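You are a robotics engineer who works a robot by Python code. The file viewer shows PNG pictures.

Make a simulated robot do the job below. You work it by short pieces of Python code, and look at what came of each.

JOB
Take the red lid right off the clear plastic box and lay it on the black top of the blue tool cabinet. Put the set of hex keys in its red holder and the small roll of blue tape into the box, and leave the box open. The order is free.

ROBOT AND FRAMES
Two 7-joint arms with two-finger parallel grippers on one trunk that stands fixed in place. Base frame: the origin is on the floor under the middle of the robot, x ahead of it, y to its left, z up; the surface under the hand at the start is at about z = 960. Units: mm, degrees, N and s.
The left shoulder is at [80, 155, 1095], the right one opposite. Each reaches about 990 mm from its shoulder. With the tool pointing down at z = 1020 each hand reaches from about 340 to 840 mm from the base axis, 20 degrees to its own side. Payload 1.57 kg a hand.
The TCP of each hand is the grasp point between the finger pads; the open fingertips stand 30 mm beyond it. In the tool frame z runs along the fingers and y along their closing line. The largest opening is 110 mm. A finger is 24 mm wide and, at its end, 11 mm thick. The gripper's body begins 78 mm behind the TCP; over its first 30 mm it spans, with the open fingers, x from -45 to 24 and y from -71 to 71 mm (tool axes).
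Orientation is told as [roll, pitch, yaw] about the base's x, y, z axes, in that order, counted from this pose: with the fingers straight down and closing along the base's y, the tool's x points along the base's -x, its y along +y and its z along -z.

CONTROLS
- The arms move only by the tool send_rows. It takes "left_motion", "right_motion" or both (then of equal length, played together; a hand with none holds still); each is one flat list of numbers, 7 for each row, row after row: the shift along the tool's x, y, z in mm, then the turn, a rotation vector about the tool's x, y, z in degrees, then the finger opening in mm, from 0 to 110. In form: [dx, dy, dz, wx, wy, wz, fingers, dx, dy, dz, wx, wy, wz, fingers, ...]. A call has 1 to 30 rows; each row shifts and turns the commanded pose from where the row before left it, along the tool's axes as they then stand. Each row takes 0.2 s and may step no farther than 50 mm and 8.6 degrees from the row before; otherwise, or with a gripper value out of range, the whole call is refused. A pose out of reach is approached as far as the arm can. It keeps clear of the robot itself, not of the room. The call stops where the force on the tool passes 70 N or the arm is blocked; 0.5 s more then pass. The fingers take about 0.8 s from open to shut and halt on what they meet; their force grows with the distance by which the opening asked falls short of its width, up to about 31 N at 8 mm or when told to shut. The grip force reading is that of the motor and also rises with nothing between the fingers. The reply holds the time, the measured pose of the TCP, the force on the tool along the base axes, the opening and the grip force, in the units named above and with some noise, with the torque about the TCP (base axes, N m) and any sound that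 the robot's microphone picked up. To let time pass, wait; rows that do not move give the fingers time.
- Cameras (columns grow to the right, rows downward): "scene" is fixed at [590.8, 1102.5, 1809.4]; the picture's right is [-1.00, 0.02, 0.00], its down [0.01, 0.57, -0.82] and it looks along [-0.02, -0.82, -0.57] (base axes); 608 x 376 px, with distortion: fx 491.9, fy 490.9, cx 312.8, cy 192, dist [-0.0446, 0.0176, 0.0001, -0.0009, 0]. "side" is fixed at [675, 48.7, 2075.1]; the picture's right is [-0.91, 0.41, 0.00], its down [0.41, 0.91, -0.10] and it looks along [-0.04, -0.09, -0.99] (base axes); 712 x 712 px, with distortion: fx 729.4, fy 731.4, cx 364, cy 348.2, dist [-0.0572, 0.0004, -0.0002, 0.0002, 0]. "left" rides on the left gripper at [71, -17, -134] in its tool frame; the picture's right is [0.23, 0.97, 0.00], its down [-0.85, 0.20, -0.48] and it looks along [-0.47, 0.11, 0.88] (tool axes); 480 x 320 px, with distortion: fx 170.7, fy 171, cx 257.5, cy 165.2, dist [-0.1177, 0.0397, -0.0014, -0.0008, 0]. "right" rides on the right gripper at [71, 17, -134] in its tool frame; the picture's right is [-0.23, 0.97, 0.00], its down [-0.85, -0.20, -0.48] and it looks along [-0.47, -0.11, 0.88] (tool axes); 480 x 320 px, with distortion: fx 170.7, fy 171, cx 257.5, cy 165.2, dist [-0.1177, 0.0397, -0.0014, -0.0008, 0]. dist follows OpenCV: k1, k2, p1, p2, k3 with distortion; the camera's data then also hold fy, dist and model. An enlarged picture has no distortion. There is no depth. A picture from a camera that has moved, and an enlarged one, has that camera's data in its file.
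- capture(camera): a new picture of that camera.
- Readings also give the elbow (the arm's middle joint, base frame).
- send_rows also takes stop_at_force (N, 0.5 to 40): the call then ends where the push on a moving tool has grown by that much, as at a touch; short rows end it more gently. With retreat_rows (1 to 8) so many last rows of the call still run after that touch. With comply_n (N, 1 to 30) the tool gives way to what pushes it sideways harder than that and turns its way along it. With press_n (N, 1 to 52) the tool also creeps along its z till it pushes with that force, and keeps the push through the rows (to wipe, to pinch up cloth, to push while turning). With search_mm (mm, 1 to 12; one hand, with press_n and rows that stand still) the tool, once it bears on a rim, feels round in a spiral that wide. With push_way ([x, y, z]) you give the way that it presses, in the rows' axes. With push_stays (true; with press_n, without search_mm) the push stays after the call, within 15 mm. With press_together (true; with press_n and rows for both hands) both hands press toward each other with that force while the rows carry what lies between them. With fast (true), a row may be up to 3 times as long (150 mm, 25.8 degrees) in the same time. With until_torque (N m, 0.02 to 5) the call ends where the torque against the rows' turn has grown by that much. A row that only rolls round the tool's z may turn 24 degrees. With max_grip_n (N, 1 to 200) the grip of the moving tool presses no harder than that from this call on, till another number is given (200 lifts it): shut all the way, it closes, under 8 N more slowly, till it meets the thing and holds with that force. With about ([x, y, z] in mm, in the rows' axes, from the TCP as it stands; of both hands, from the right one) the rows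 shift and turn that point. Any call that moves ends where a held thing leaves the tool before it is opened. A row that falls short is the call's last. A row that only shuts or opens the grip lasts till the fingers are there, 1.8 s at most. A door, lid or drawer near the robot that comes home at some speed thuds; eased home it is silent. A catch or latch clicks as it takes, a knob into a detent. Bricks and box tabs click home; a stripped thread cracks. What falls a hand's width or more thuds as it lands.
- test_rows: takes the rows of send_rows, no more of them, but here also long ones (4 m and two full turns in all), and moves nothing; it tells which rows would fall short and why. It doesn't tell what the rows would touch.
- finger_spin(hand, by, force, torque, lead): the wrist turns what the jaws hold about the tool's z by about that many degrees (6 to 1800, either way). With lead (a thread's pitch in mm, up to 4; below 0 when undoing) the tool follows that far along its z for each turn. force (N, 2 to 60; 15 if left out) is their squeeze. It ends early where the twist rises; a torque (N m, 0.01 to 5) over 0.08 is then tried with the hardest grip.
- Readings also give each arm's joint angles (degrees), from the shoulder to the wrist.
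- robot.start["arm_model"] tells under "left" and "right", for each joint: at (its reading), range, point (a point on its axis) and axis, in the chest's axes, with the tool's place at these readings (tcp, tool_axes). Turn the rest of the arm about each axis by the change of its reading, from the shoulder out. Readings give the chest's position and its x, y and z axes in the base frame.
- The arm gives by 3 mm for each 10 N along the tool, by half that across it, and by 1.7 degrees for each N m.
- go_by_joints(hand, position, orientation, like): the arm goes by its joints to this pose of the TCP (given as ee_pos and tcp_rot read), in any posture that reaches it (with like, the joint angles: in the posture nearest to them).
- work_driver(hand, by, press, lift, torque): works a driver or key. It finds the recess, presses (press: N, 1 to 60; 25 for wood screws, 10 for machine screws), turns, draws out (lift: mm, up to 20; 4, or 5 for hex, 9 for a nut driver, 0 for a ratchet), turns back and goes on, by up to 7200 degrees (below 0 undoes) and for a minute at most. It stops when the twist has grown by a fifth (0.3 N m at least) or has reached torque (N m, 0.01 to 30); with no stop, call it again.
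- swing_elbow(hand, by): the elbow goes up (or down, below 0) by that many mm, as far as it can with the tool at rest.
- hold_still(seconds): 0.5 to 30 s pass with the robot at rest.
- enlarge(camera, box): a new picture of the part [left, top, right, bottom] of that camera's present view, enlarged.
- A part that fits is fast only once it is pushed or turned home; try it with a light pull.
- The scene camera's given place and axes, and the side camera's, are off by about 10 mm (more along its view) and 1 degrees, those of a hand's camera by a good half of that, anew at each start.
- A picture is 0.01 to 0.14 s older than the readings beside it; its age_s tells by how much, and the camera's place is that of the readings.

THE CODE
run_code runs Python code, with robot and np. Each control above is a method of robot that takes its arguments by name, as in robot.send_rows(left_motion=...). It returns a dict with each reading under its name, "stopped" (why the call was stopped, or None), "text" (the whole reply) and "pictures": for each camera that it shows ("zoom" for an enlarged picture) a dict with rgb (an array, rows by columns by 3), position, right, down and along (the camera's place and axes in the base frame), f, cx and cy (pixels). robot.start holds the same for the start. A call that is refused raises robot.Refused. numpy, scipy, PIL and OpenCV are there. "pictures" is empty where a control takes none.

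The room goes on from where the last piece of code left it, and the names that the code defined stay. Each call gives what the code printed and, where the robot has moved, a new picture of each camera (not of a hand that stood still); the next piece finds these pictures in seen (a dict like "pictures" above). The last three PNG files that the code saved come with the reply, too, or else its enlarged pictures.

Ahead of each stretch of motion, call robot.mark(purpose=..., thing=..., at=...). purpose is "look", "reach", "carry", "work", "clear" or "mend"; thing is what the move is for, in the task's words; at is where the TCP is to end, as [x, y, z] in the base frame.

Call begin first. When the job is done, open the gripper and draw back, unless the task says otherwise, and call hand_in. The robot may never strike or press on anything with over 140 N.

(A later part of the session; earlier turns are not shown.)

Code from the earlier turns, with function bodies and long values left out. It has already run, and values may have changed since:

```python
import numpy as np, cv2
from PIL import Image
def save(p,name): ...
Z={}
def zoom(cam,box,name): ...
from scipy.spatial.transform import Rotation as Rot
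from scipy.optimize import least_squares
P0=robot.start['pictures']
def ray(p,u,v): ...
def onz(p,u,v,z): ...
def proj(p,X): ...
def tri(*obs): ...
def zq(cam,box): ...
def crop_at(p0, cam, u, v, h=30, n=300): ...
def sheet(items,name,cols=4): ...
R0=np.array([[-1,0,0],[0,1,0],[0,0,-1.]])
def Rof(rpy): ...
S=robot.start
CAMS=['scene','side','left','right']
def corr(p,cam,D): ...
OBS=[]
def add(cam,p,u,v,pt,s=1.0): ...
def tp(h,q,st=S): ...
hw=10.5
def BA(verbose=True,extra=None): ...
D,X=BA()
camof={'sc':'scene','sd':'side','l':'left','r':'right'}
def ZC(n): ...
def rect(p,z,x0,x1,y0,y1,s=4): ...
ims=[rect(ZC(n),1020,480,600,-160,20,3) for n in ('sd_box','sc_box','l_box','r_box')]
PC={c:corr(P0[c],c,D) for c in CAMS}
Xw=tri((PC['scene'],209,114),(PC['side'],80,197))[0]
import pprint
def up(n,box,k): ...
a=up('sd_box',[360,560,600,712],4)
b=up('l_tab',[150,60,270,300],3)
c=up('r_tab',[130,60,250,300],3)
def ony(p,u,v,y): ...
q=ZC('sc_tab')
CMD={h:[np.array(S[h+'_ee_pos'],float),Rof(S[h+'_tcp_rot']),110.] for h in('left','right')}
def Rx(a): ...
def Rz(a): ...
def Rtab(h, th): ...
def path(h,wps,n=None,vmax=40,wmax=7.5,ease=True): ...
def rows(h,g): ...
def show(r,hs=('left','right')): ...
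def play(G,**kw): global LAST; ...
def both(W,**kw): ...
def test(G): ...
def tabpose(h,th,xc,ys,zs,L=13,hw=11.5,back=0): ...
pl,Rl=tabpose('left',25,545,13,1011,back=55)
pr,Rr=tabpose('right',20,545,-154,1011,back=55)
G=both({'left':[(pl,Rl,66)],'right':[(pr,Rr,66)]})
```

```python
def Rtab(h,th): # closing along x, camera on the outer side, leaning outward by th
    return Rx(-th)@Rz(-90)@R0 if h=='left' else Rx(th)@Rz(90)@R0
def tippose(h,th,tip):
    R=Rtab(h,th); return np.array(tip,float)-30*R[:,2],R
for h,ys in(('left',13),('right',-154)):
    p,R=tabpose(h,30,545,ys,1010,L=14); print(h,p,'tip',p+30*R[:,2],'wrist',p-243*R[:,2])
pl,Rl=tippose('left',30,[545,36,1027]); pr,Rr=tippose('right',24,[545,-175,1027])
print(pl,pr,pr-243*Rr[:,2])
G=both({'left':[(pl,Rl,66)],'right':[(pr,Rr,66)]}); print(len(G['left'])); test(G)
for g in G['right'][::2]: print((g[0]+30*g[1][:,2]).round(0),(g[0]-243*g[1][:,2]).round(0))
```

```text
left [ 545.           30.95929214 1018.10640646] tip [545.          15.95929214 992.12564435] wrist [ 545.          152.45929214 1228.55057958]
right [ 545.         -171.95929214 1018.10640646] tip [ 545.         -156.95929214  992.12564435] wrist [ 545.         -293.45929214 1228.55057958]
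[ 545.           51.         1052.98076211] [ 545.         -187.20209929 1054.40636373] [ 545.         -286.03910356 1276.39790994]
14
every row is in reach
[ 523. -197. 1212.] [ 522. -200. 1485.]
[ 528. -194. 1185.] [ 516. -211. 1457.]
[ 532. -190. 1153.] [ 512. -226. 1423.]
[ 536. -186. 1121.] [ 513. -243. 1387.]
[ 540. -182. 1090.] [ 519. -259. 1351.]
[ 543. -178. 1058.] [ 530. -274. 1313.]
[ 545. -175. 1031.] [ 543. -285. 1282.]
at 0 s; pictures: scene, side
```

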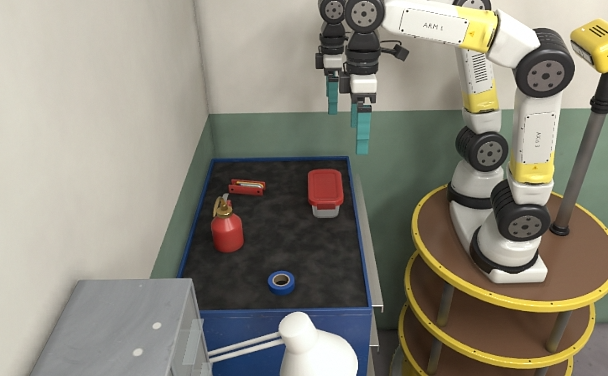

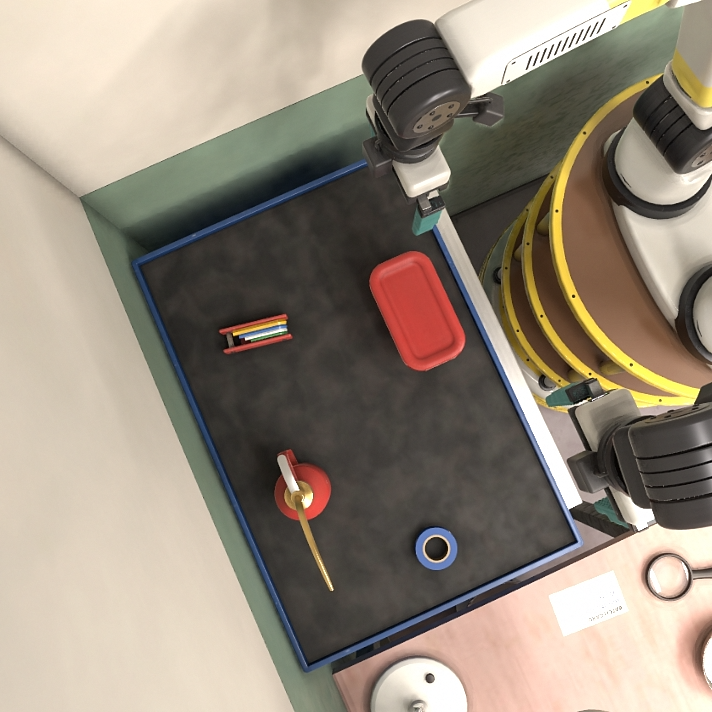

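```python
robot.mark(purpose='reach',thing='locking tabs of the red lid',at=[float(a) for a in pl.round(0)])
r=play(G)
ST1=r
zoom('left',[170,70,350,190],'l_t1'); zoom('right',[170,70,350,190],'r_t1')
```

```text
t 4.3 stopped None
left pos [544.1, 50.5, 1052.5] rot [-0.1, -29.9, -89.8] F [-0.7, 0.0, 0.3] T [0.05, 0.0, -0.01] w 67.3 g 0.0 elbow [243.9, 223.2, 1446.1] err [-0.9 -0.5 -0.5] [0.1 0.1 0.2]
right pos [544.7, -186.3, 1053.1] rot [0.0, -24.0, 90.0] F [0.1, 1.2, 0.4] T [-0.03, -0.01, 0.04] w 65.9 g 0.0 elbow [234.7, -255.5, 1445.2] err [-0.3  0.9 -1.3] [ 0. -0.  0.]
  | left joints allow a turn about the tool's z of: [150.0, -310.0]
  | right joints allow a turn about the tool's z of: [330.0, -70.0]
at 4 s; pictures: scene, right, left, side, l_t1.png, r_t1.png
```

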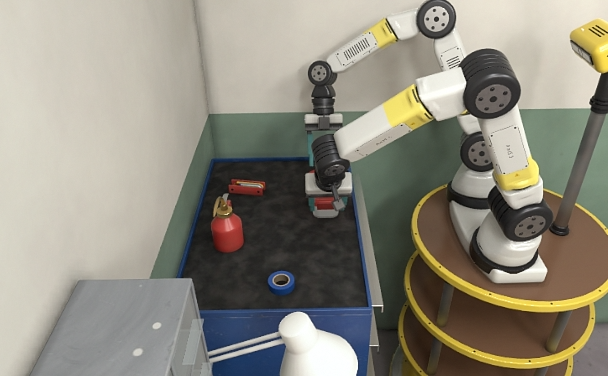

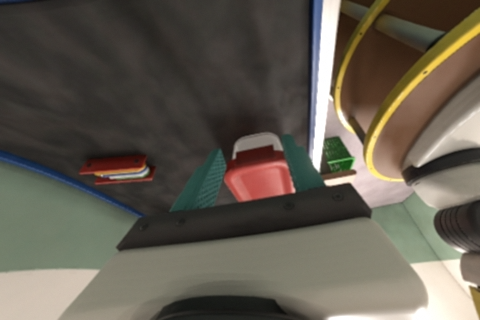

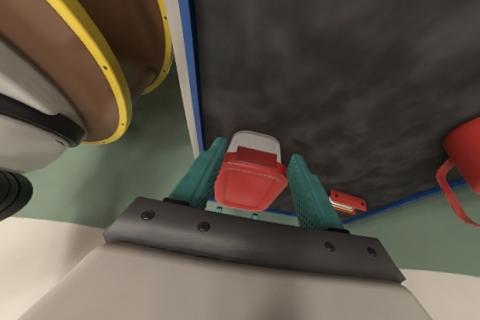

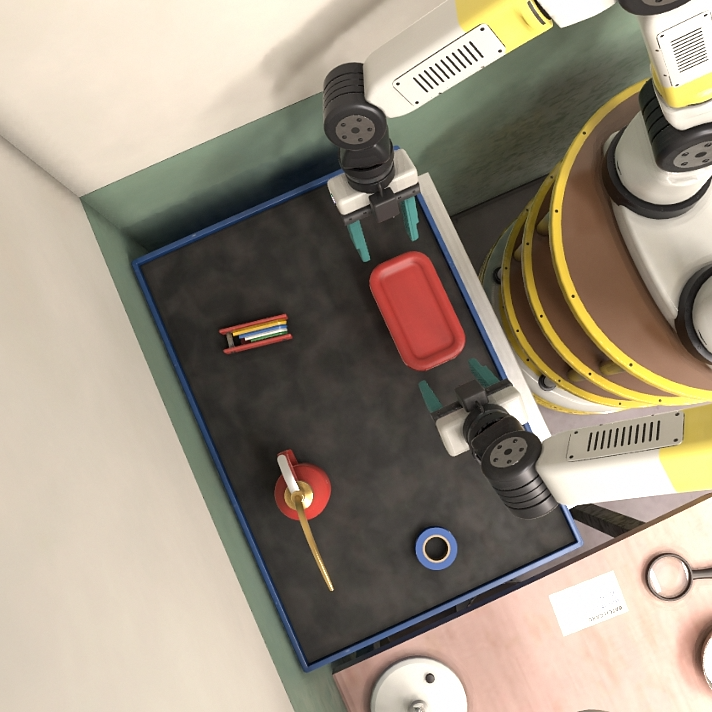

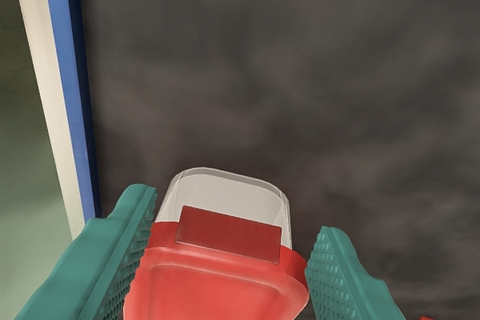

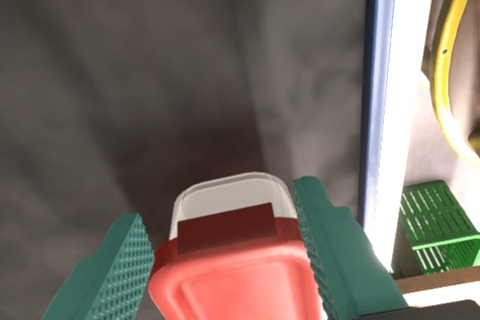

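```python
zoom('left',[214,122,304,182],'l_t2'); zoom('right',[210,120,300,180],'r_t2')
zoom('side',[340,205,460,325],'sd_r2'); zoom('side',[395,305,515,425],'sd_l2')
Image.fromarray(np.vstack([up('l_t2',[0,0,480,320],2),up('r_t2',[0,0,480,320],2)])).save('a.png')
Image.fromarray(Z['sd_r2']['rgb']).save('b.png');Image.fromarray(Z['sd_l2']['rgb']).save('c.png')
```

```text
at 4 s; pictures: a.png, b.png, c.png
```

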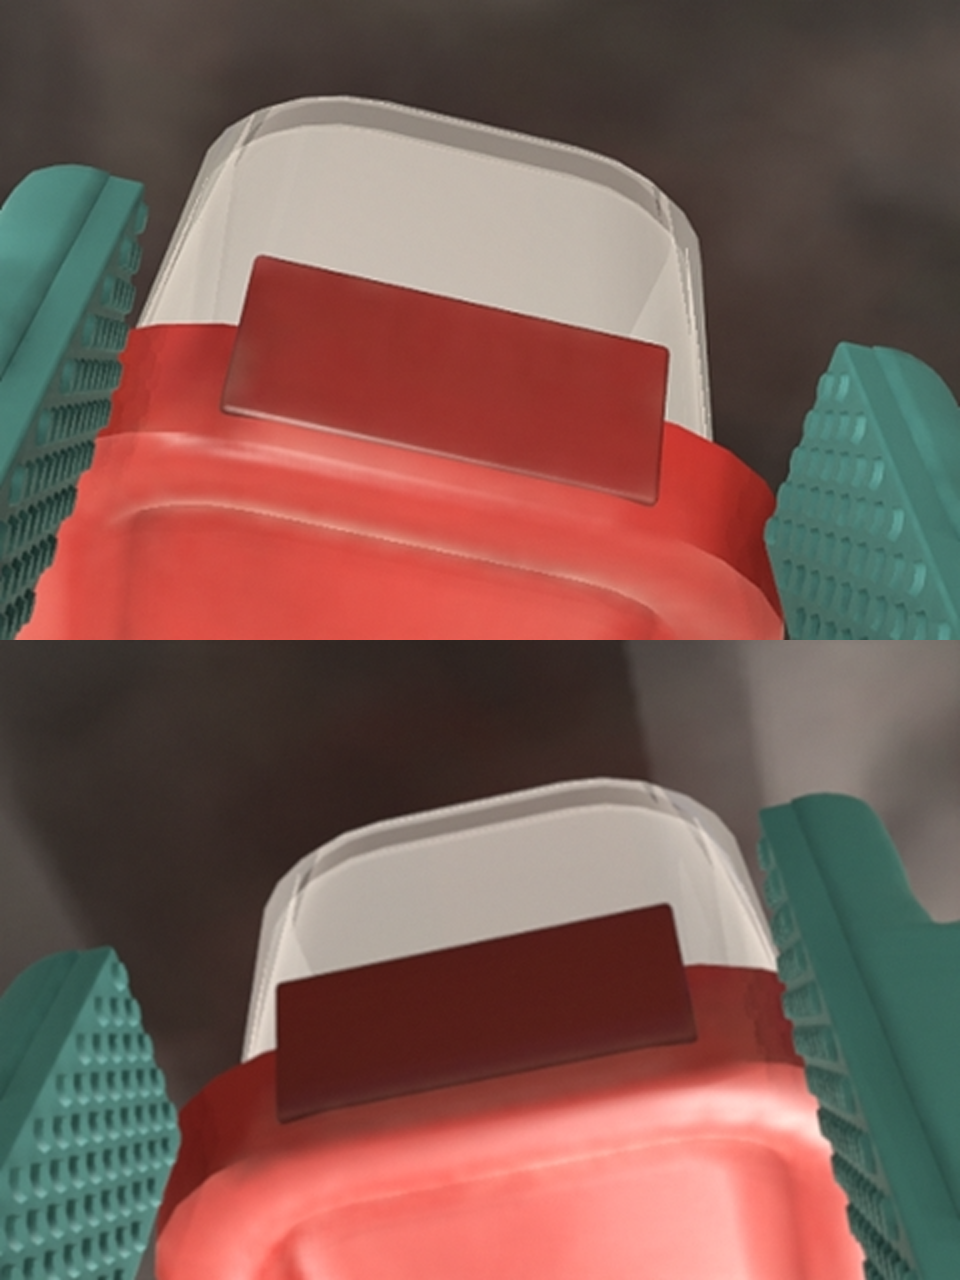

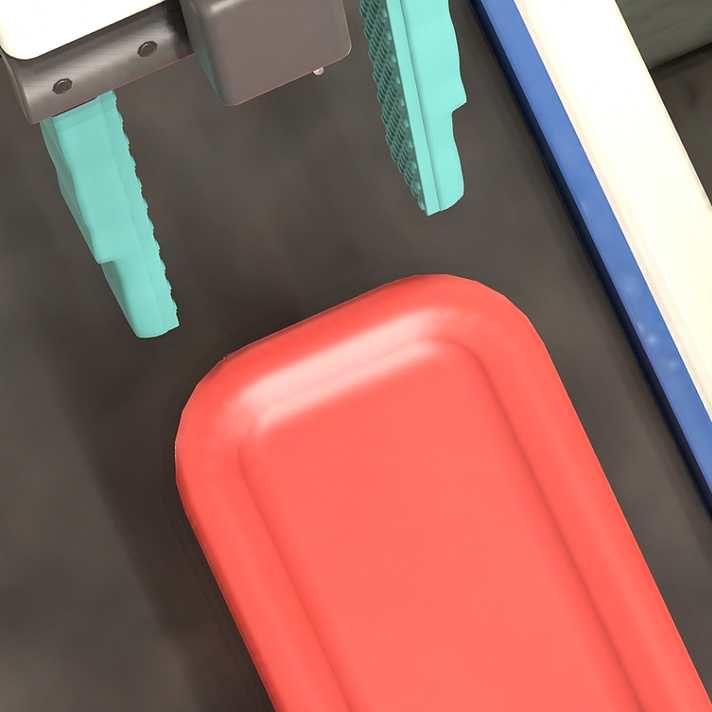

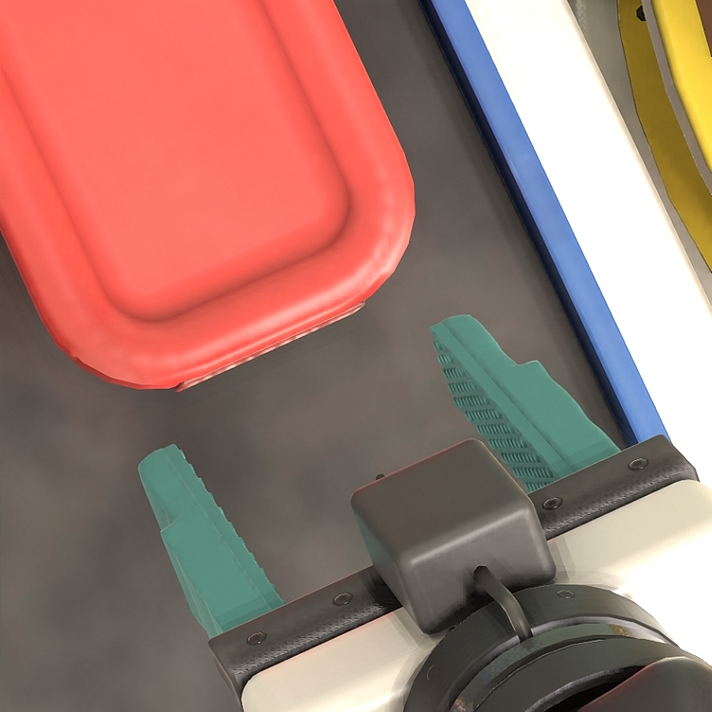

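```python
def a2(cam,n,u,v,pt,s): add(cam,Z[n],(u+.5)/2-.5,(v+.5)/2-.5,pt,s)
a2('left','l_t2',258,254,'Lb-',.3);a2('left','l_t2',669,348,'Lb+',.3);a2('left','l_t2',220,411,'Lt-',.3);a2('left','l_t2',657,505,'Lt+',.3)
a2('right','r_t2',277,345,'Rb+',.3);a2('right','r_t2',670,263,'Rb-',.3);a2('right','r_t2',278,483,'Rt+',.3);a2('right','r_t2',697,399,'Rt-',.3)
add('scene',Z['sc_tab'],208,136,'Lt+',.5);add('scene',Z['sc_tab'],431,132,'Lt-',.5);add('scene',Z['sc_tab'],209,215,'Lb+',.5);add('scene',Z['sc_tab'],430,211,'Lb-',.5)
add('side',Z['sd_l2'],178,391,'Lb+',.7);add('side',Z['sd_l2'],365,303,'Lt-',.7)
add('side',Z['sd_r2'],226,356,'Rt+',.8)
add('left',Z['l_tab'],150+213/3,60+258/3,'Lt-',.7);add('left',Z['l_tab'],150+270/3,60+231/3,'Lb-',.7);add('left',Z['l_tab'],150+195/3,60+621/3,'Lt+',.7);add('left',Z['l_tab'],150+249/3,60+581/3,'Lb+',.7)
add('right',Z['r_tab'],130+(469-360)/3,60+230/3,'Rb-',.7);add('right',Z['r_tab'],130+(551-360)/3,60+698/3,'Rt+',1.0)
wl=ST1['left_width']/2+.3; wr=ST1['right_width']/2+.3
a2('left','l_t2',144,184,tp('left',[hw,-wl,30],ST1),.5);a2('left','l_t2',838,342,tp('left',[hw,wl,30],ST1),.5);a2('left','l_t2',766,535,tp('left',[-hw,wl,30],ST1),.8)
a2('right','r_t2',111,306,tp('right',[hw,-wr,30],ST1),.5);a2('right','r_t2',759,170,tp('right',[hw,wr,30],ST1),.5);a2('right','r_t2',181,500,tp('right',[-hw,-wr,30],ST1),.8)
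add('side',Z['sd_r2'],179,326,tp('right',[-hw,-wr,30],ST1),.6);add('side',Z['sd_r2'],427,215,tp('right',[-hw,wr,30],ST1),.6)
add('side',Z['sd_l2'],174,444,tp('left',[-hw,wl,30],ST1),.6);add('side',Z['sd_l2'],430,329,tp('left',[-hw,-wl,30],ST1),.6)
def ex(X):
    r=[]
    for a in 'tb':
        zs=np.array([X[h+a+s][2] for h in 'LR' for s in '+-']); r+=list((zs-zs.mean())/.3)
    ws=np.array([X[h+a+'+'][0]-X[h+a+'-'][0] for h in 'LR' for a in 'tb']); r+=list((ws-ws.mean())/.3)
    return r
D,X=BA(extra=ex)
```

```text
('scene', 'A', array([0.2, 0.1]))
('right', 'A', array([  -2.2, -162.3]))
('left', 'A', array([6.3, 4.3]))
('scene', 'B', array([-0.4, -4.1]))
('side', 'B', array([3.8, 1.9]))
('left', 'B', array([-2.2,  3.6]))
('side', 'C', array([ 2.8, -0.7]))
('left', 'C', array([1.7, 0.8]))
('right', 'C', array([-156.1,  -78.4]))
('scene', 'D', array([ 2.6, -4.3]))
('side', 'D', array([0.1, 1.5]))
('left', 'D', array([-0.1,  1.8]))
('side', 'tape', array([0.2, 0.7]))
('scene', 'tape', array([ 0.3, -0.5]))
('left', 'tape', array([ 0.5, -0.7]))
('right', 'tape', array([-4.5, -0.5]))
('left', 'fix', array([ 0.8, -1.2]))
('left', 'fix', array([ 0.1, -1.2]))
('left', 'fix', array([-1.5, -2.1]))
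('left', 'fix', array([-0.8, -2.8]))
('right', 'fix', array([-5.5, -1.2]))
('right', 'fix', array([-8.5, -6.4]))
('right', 'fix', array([28.2, 31.1]))
('right', 'fix', array([19.3, 26. ]))
('scene', 'fix', array([-1.1, -0.9]))
('scene', 'fix', array([0.1, 0.6]))
('scene', 'fix', array([-0.6, -2.8]))
('scene', 'fix', array([ 0.5, -0.9]))
('side', 'fix', array([ 0.4, -1.9]))
('side', 'fix', array([-0.5,  0.2]))
('side', 'fix', array([1.8, 2. ]))
('left', 'Lb-', array([-0.2,  0.2]))
('left', 'Lb+', array([0.3, 0.6]))
('left', 'Lt-', array([-0.1,  0.2]))
('left', 'Lt+', array([0.1, 0.1]))
('right', 'Rb+', array([-0., -0.]))
('right', 'Rb-', array([-0.1, -0.2]))
('right', 'Rt+', array([-0.2, -0.6]))
('right', 'Rt-', array([-0.1,  9.5]))
('scene', 'Lt+', array([0.2, 0.9]))
('scene', 'Lt-', array([-0.4,  0.5]))
('scene', 'Lb+', array([0.3, 0. ]))
('scene', 'Lb-', array([-0.3,  0.3]))
('side', 'Lb+', array([0.7, 2.2]))
('side', 'Lt-', array([-0.1,  1.4]))
('side', 'Rt+', array([ 0.4, -4.3]))
('left', 'Lt-', array([-0.7, -0.9]))
('left', 'Lb-', array([ 0.7, -0.1]))
('left', 'Lt+', array([-0.6, -1.2]))
('left', 'Lb+', array([-0.4, -0.9]))
('right', 'Rb-', array([  0.2, -98.7]))
('right', 'Rt+', array([ 26.1, -99.1]))
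('left', 'fix', array([0.5, 0. ]))
('left', 'fix', array([-0.5, -0.3]))
('left', 'fix', array([-0. , -1.8]))
('right', 'fix', array([2.8, 4.9]))
('right', 'fix', array([22.5, 25.1]))
('right', 'fix', array([-2. , -1.2]))
('side', 'fix', array([ 0.2, -1.2]))
('side', 'fix', array([-0.3,  0.3]))
('side', 'fix', array([-1.5, -1.4]))
('side', 'fix', array([-2. , -0.6]))
{'scene': [7.16, -1.91, 25.19, 0.07, -1.0, 0.34], 'side': [-11.5, -0.98, -3.37, -0.15, 0.27, -0.67], 'left': [-1.16, -3.57, 0.74, -0.16, -0.05, -0.53], 'right': [-53.1, -90.85, 83.87, -41.1, 14.63, -19.78]}
{'A': [467.4, -294.4, 984.8], 'B': [901.3, -306.2, 983.6], 'C': [894.9, 342.7, 984.5], 'D': [460.6, 340.2, 983.8], 'Lb+': [568.7, 18.8, 1007.8], 'Lb-': [520.5, 19.7, 1008.1], 'Lt+': [568.9, 17.5, 1027.4], 'Lt-': [520.5, 16.7, 1027.2], 'Rb+': [595.6, -13838328.9, 1008.2], 'Rb-': [547.3, -197.3, 1008.7], 'Rt+': [568.7, -156.1, 1028.5], 'Rt-': [520.5, -105.1, 1025.7], 'tape': [657.0, 262.1, 989.0]}
at 4 s; pictures: none, as the robot has not moved
```

```python
INIT={h+a+s:np.array([545+(25 if s=='+' else -25),15.5 if h=='L' else -156,1023 if a=='t' else 1002.]) for h in 'LR' for a in 'tb' for s in '+-'}
_tri=tri
def BA(verbose=True,extra=None):
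    keys=sorted({o[4] for o in OBS if isinstance(o[4],str)})
    X0=[INIT[k] if k in INIT else tri(*[(o[1],o[2],o[3]) for o in OBS if isinstance(o[4],str) and o[4]==k])[0] for k in keys]
    def unpack(x):
        return {c:x[6*i:6*i+6] for i,c in enumerate(CAMS)},{k:x[24+3*i:27+3*i] for i,k in enumerate(keys)}
    loc=[]
    for cam,p,u,v,pt,s in OBS:
        o,d=ray(p,u,v); loc.append(np.array([d@p['right'],d@p['down']])/(d@p['along']))
    def res(x,det=False):
        D,X=unpack(x); r=[];dd=[]
        for (cam,p,u,v,pt,s),l in zip(OBS,loc):
            q=corr(p,cam,D); W=(X[pt] if isinstance(pt,str) else pt)-q['position']
            z=W@q['along']; e=(np.array([W@q['right'],W@q['down']])-l*z)/np.sqrt(1+l@l)
            r+=list(e/s); dd.append((cam,pt if isinstance(pt,str) else 'fix',e.round(1).tolist()))
        for c in CAMS:
            sg=np.array([6,6,10,.6,.6,.6]) if c in('scene','side') else np.array([3,3,4,.35,.35,.35])
            r+=list(D[c]/sg)
        zs=np.array([X[k][2] for k in 'ABCD']); r+=list((zs-zs.mean())/0.5)
        if extra: r+=list(extra(X))
        return dd if det else np.array(r)
    s=least_squares(res,np.concatenate([np.zeros(24)]+X0),max_nfev=30)
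    D,X=unpack(s.x)
    if verbose: print([d for d in res(s.x,True) if np.abs(d[2]).max()>.7])
    print({k:v.round(2).tolist() for k,v in D.items()}); print({k:v.round(1).tolist() for k,v in X.items()})
    return D,X
D,X=BA(extra=ex)
print('skirt bottom L',ony(ZC('l_t2'),236/2,324/2,12.5).round(1),ony(ZC('l_t2'),667/2,421/2,12.5).round(1),'R',ony(ZC('r_t2'),274/2,411/2,-153).round(1),ony(ZC('r_t2'),685/2,325/2,-153).round(1))
print('box bottom L',onz(ZC('l_t2'),460/2,117/2,960).round(1),'R',onz(ZC('r_t2'),470/2,162/2,960).round(1))
for uv in[(270,340),(258,345)]: print('lid edge',onz(ZC('sd_l2'),*uv,1024).round(1))
print('lid edge R',onz(ZC('sd_r2'),312,316,1024).round(1))
```

```text
[('right', 'A', [-0.9, -0.2]), ('left', 'A', [0.9, 0.9]), ('scene', 'D', [0.9, 0.4]), ('side', 'D', [1.0, 0.1]), ('left', 'D', [-1.4, 1.3]), ('left', 'fix', [-0.6, -1.0]), ('left', 'fix', [0.1, -1.4]), ('right', 'fix', [0.0, -1.3]), ('right', 'fix', [-0.5, -2.6]), ('right', 'fix', [0.5, -1.6]), ('right', 'fix', [1.6, -1.9]), ('scene', 'fix', [-0.1, -1.1]), ('scene', 'fix', [1.0, 1.3]), ('scene', 'fix', [-0.3, -1.6]), ('side', 'fix', [-1.6, -2.0]), ('side', 'fix', [1.4, 1.4]), ('left', 'fix', [0.1, 0.9]), ('left', 'fix', [0.0, 0.8]), ('right', 'fix', [0.7, 1.0]), ('right', 'fix', [-0.3, 1.1]), ('right', 'fix', [-0.2, -1.0]), ('side', 'fix', [-0.3, 0.9])]
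{'scene': [-0.39, -0.24, 9.85, 0.08, -0.69, 0.23], 'side': [-0.06, 0.85, -0.67, 0.04, -0.4, -0.17], 'left': [0.41, -3.89, 3.2, 0.13, -0.57, -0.54], 'right': [5.0, 4.05, -6.0, 0.5, 0.14, -0.47]}
{'A': [463.2, -320.9, 969.3], 'B': [906.4, -320.1, 969.3], 'C': [904.1, 340.1, 969.2], 'D': [461.2, 339.9, 969.3], 'Lb+': [569.0, 14.7, 1002.5], 'Lb-': [520.2, 14.8, 1002.6], 'Lt+': [569.1, 14.5, 1023.9], 'Lt-': [520.3, 14.2, 1023.9], 'Rb+': [569.7, -155.3, 1002.5], 'Rb-': [521.1, -155.2, 1002.5], 'Rt+': [569.8, -155.0, 1023.8], 'Rt-': [521.1, -155.3, 1023.8], 'tape': [659.8, 259.5, 979.9]}
skirt bottom L [ 519.7   12.5 1011.2] [ 569.9   12.5 1011.4] R [ 570.7 -153.  1011. ] [ 520.7 -153.  1010.6]
box bottom L [541.7  -1.9 960. ] R [ 545.6 -139.8  960. ]
lid edge [ 545.6   13.  1024. ]
lid edge [ 548.8   13.  1024. ]
lid edge R [ 546.4 -154.8 1024. ]
at 4 s; pictures: none, as the robot has not moved
```

```python
pl,Rl=tabpose('left',30,545.3,12.9,1011.3,L=14.5); pr,Rr=tabpose('right',30,545.6,-153.8,1011.8,L=14.5)
print(pl,pr)
G=both({'left':[(pl-16*Rl[:,2]+1.5*Rl[:,0],Rl,62),(pl,Rl,60)],'right':[(pr-16*Rr[:,2]+1.5*Rr[:,0],Rtab('right',28),62),(pr,Rr,60)]},vmax=12,wmax=3)
print(len(G['left']))
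robot.mark(purpose='reach',thing='locking tabs of the red lid',at=[float(a) for a in pl.round(0)])
r=play(G); ST2=r
zoom('left',[214,122,304,182],'l_t3'); zoom('right',[210,120,300,180],'r_t3')
zoom('side',[340,205,460,325],'sd_r3'); zoom('side',[395,305,515,425],'sd_l3')
Image.fromarray(np.vstack([up('l_t3',[0,0,480,320],2),up('r_t3',[0,0,480,320],2)])).save('a.png')
Image.fromarray(np.hstack([Z['sd_r3']['rgb'],Z['sd_l3']['rgb']])).save('b.png')
import os
for n in('l_t3','r_t3','sd_r3','sd_l3'): os.remove(n+'.png')
```

```text
[ 545.3          30.60929214 1018.97339376] [ 545.6        -171.50929214 1019.47339376]
4
t 6.3 stopped None
left pos [545.9, 31.5, 1019.5] rot [0.1, -30.1, -90.3] F [-0.2, -0.9, 0.3] T [0.0, -0.03, 0.0] w 59.8 g 0.1 elbow [265.8, 219.6, 1437.3] err [0.6 0.9 0.5] [-0.1 -0.1 -0.2]
right pos [544.3, -171.9, 1020.2] rot [0.1, -29.8, 90.0] F [0.6, -0.6, 1.1] T [0.01, 0.02, -0.02] w 59.7 g 0.1 elbow [253.0, -261.6, 1431.3] err [-1.3 -0.4  0.7] [-0.2  0.1  0. ]
  | left joints allow a turn about the tool's z of: [150.0, -300.0]
  | right joints allow a turn about the tool's z of: [320.0, -130.0]
at 6 s; pictures: scene, right, left, side, a.png, b.png
```

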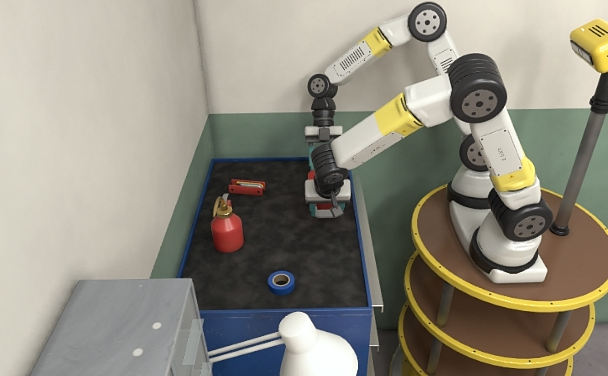

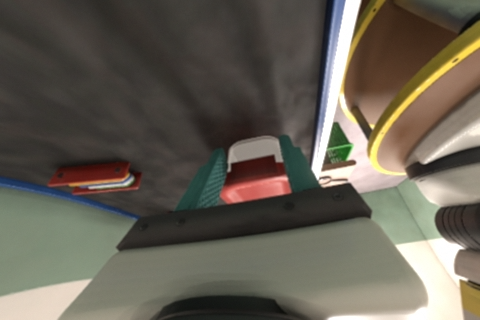

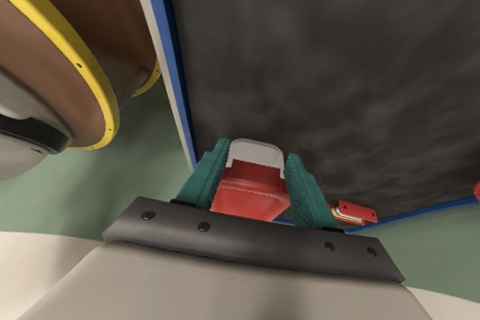

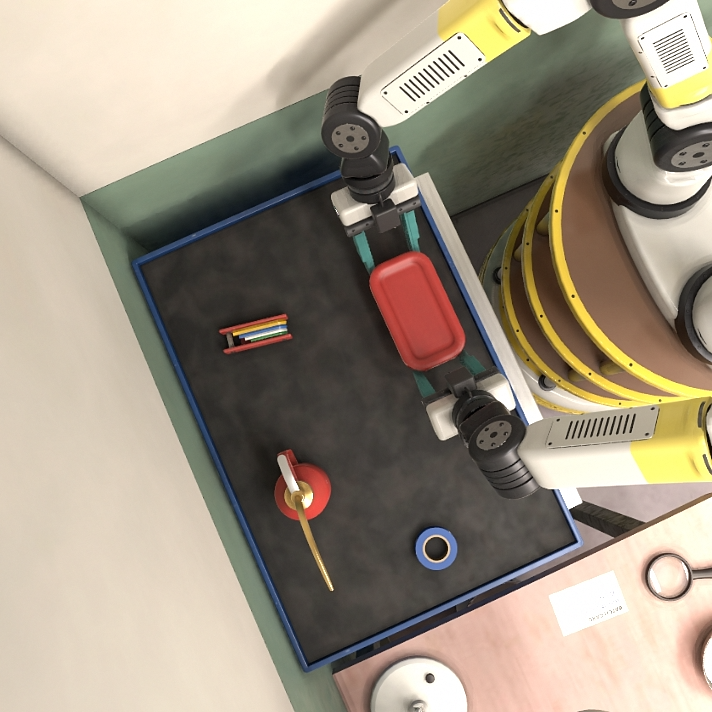

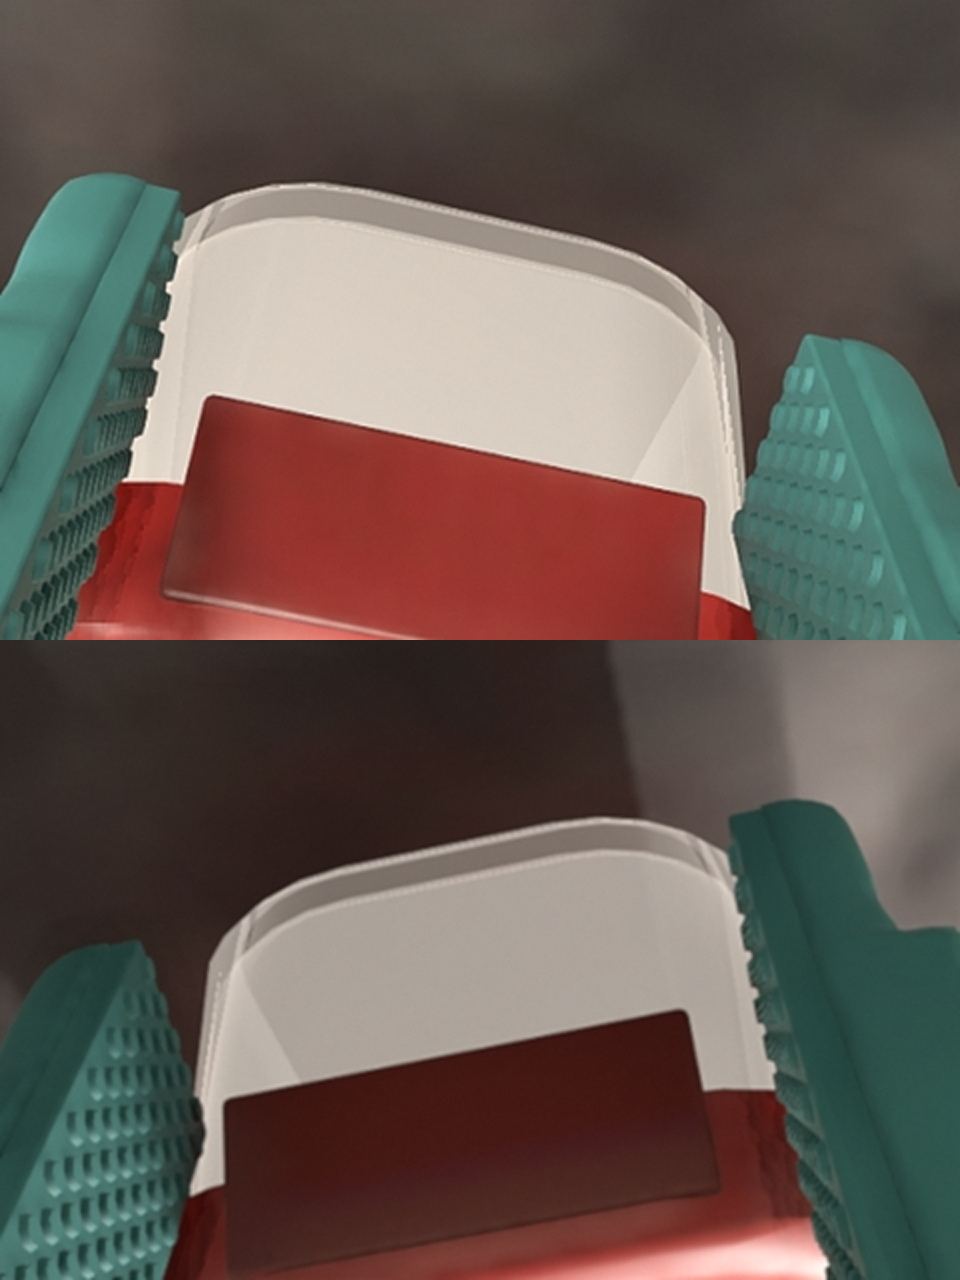

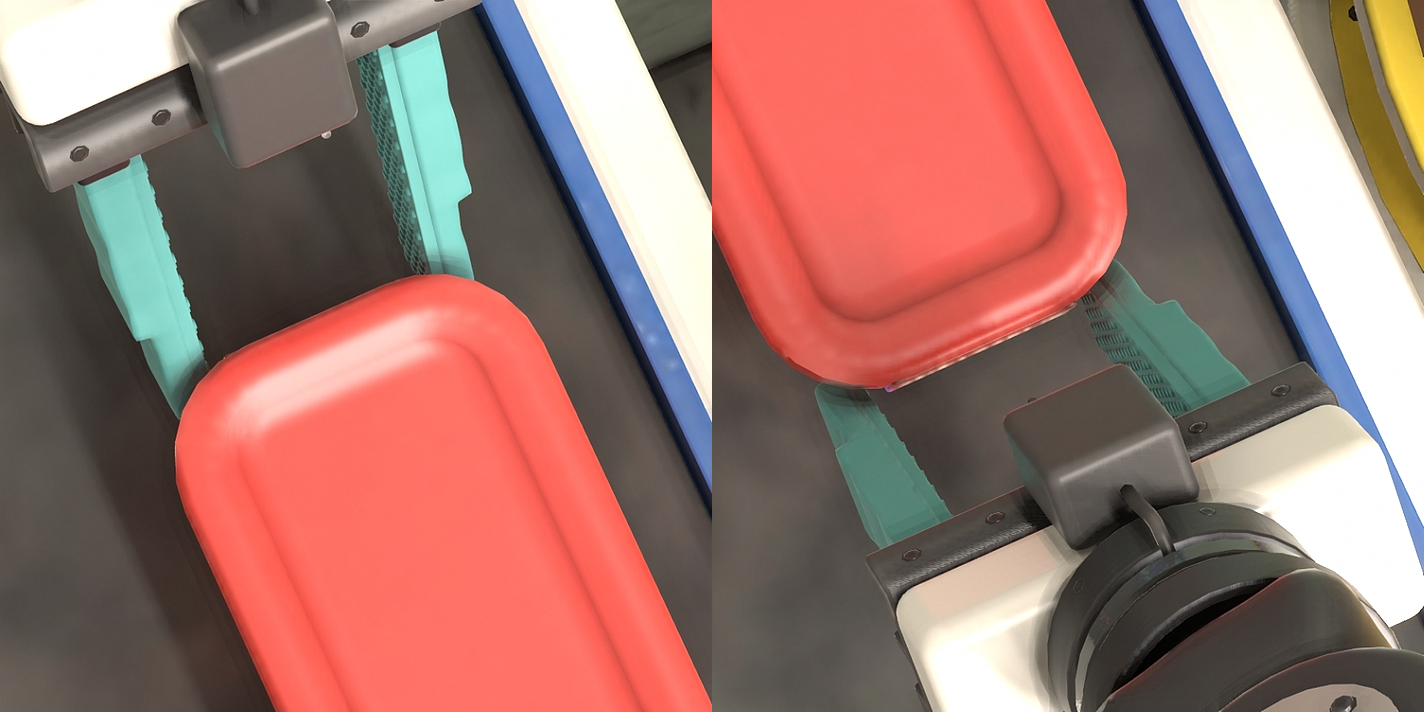

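```python
robot.mark(purpose='work',thing='locking tabs of the red lid',at=[float(a) for a in pl.round(0)])
pl2=pl-1.2*Rl[:,0]+np.array([-.5,0,0]); pr2=pr-0.5*Rr[:,0]+np.array([.7,0,-.3])
G={'left':[[pl2,Rl,54],[pl2,Rl,0]],'right':[[pr2,Rr,54],[pr2,Rr,0]]}
r=play(G,max_grip_n=26); ST3=r
def look4(k):
    zoom('left',[205,122,313,194],'l_'+k); zoom('right',[200,120,308,192],'r_'+k)
    zoom('side',[335,215,515,395],'sd_'+k)
    Image.fromarray(np.vstack([up('l_'+k,[0,0,480,320],2),up('r_'+k,[0,0,480,320],2)])).save('a.png')
    for n in('l_','r_'): os.remove(n+k+'.png')
look4('t4')
```

```text
t 7.2 stopped None
left pos [545.3, 29.7, 1020.6] rot [0.0, -30.1, -90.2] F [0.2, 1.4, 0.7] T [-0.07, -0.09, 0.0] w 49.3 g 15.7 elbow [269.1, 222.7, 1435.2] err [0.5 0.1 1. ] [-0.1  0.  -0.2]
right pos [545.2, -171.1, 1018.6] rot [0.3, -29.7, 90.2] F [-1.0, -0.8, -0.4] T [0.02, 0.01, 0.17] w 49.1 g 23.4 elbow [255.7, -266.1, 1430.7] err [-1.1 -0.  -0.8] [-0.3  0.3  0.3]
  | left joints allow a turn about the tool's z of: [150.0, -300.0]
  | right joints allow a turn about the tool's z of: [320.0, -130.0]
at 7 s; pictures: scene, right, left, side, sd_t4.png, a.png
```

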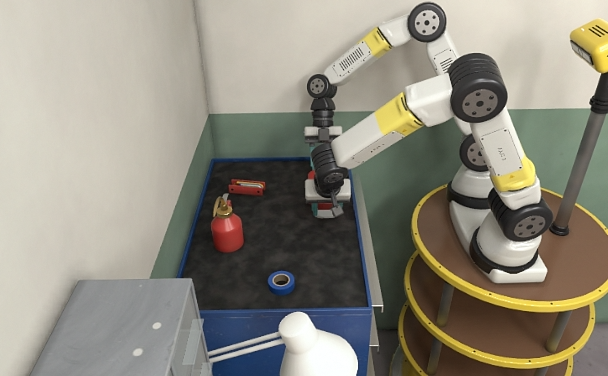

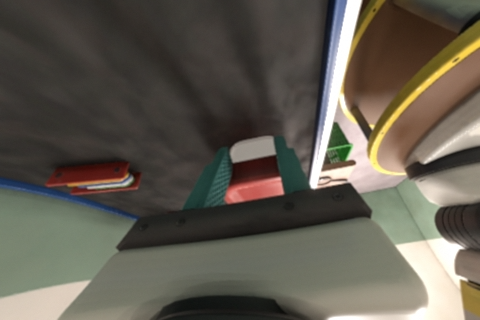

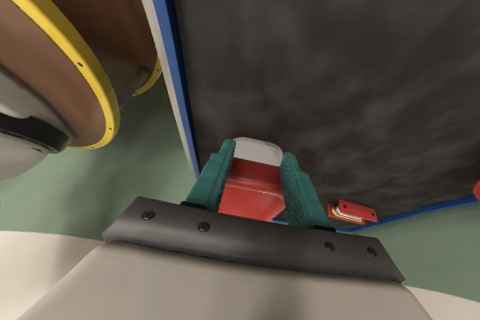

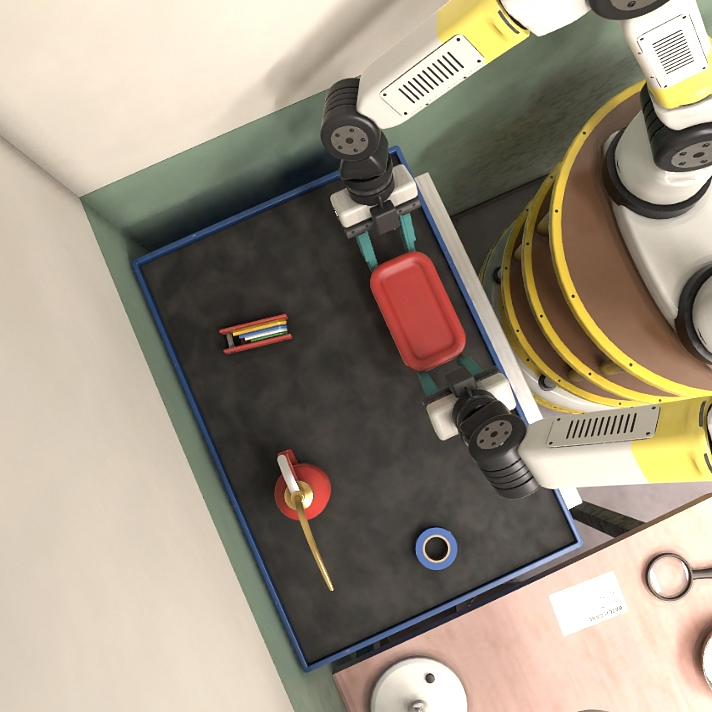

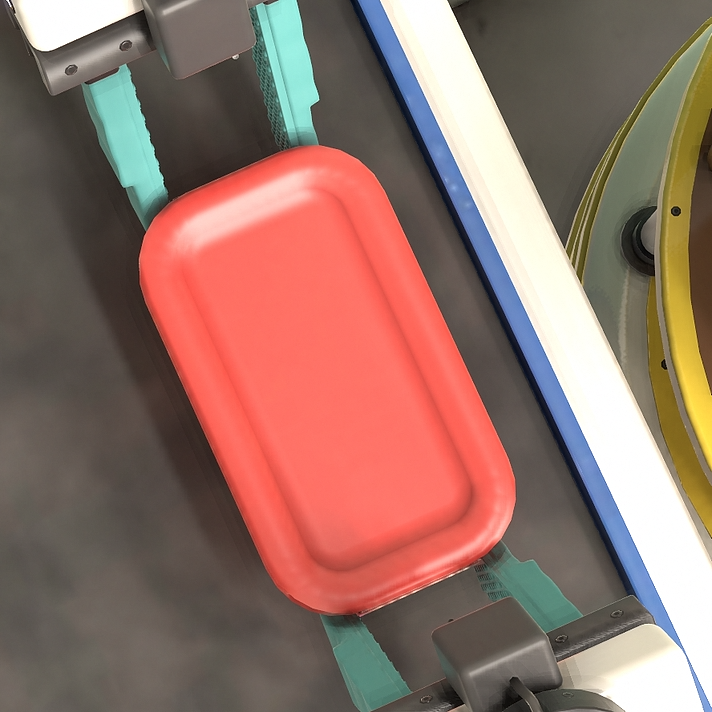

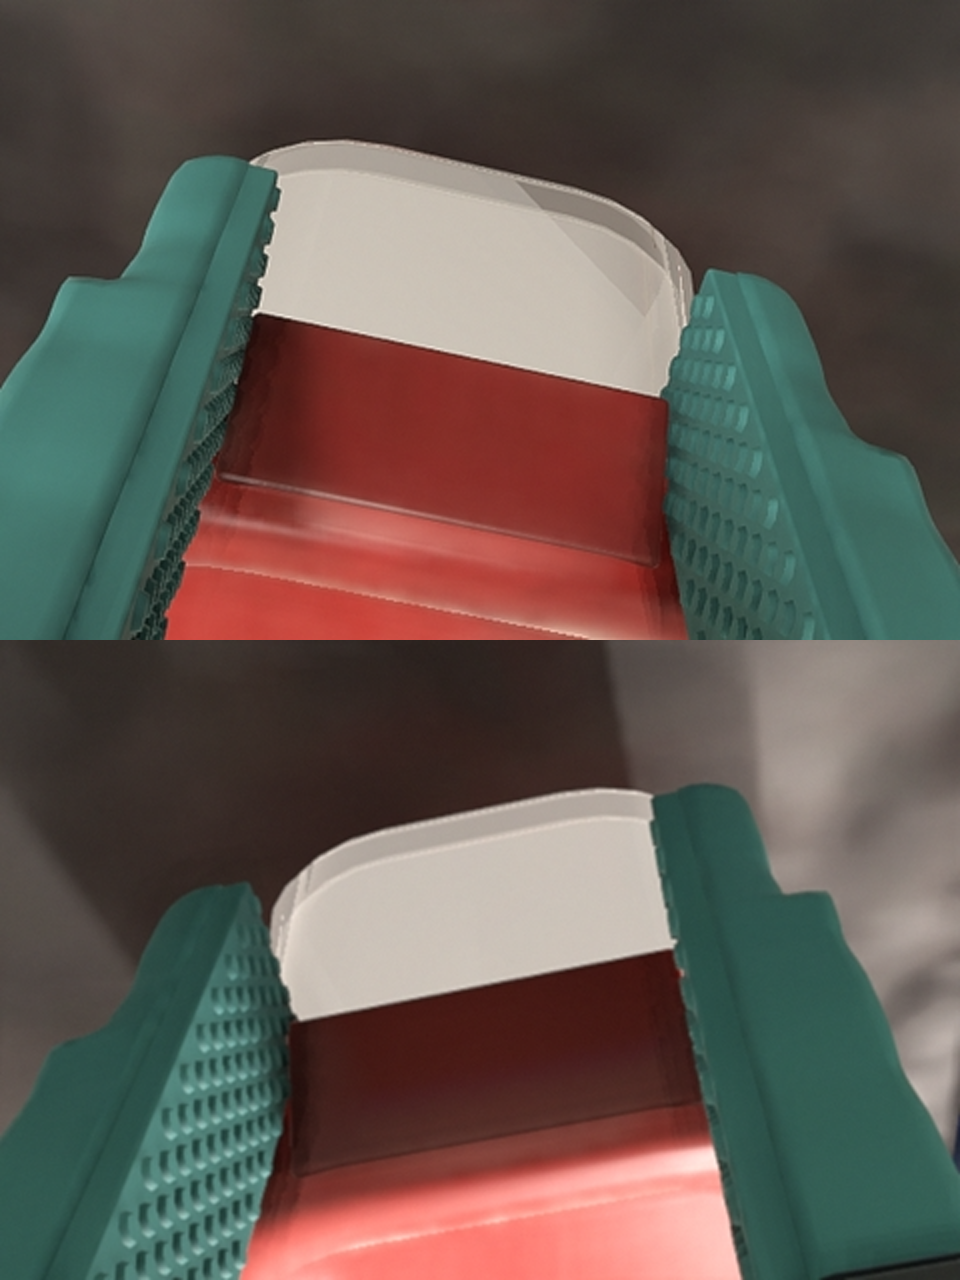

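```python
HL=np.array([545,13.6,1023.]); HR=np.array([545,-154.2,1023.])
def swing(h,ang,n,H,extra=(0,0,0),w=0):
    p,R,_=CMD[h]; s=1 if h=='left' else -1
    return [[H+Rx(s*ang*k/n)@(p-H)+np.array(extra)*k/n,Rx(s*ang*k/n)@R,w] for k in range(1,n+1)]
g=swing('left',25,6,HL,extra=(0,1.5,0))
robot.mark(purpose='work',thing='left locking tab of the red lid',at=[float(a) for a in g[-1][0].round(0)])
r=play({'left':g})
look4('t5')
```

```text
t 8.8 stopped None
left pos [544.6, 27.9, 1028.8] rot [-0.1, -5.8, -90.0] F [0.3, -5.4, -0.9] T [-0.42, 0.07, 0.13] w 49.2 g 23.8 elbow [258.4, 160.4, 1446.2] err [-0.2 -3.1  2.2] [-0.8  0.1 -0. ]
right pos [544.9, -169.3, 1019.3] rot [0.1, -30.3, 90.3] F [-0.8, 6.0, -0.1] T [0.23, -0.08, 0.1] w 49.1 g 23.6 elbow [257.3, -263.6, 1430.0] err [-1.4  1.8 -0.1] [0.3 0.1 0.4]
  | left joints allow a turn about the tool's z of: [150.0, -290.0]
at 9 s; pictures: scene, left, side, sd_t5.png, a.png
```

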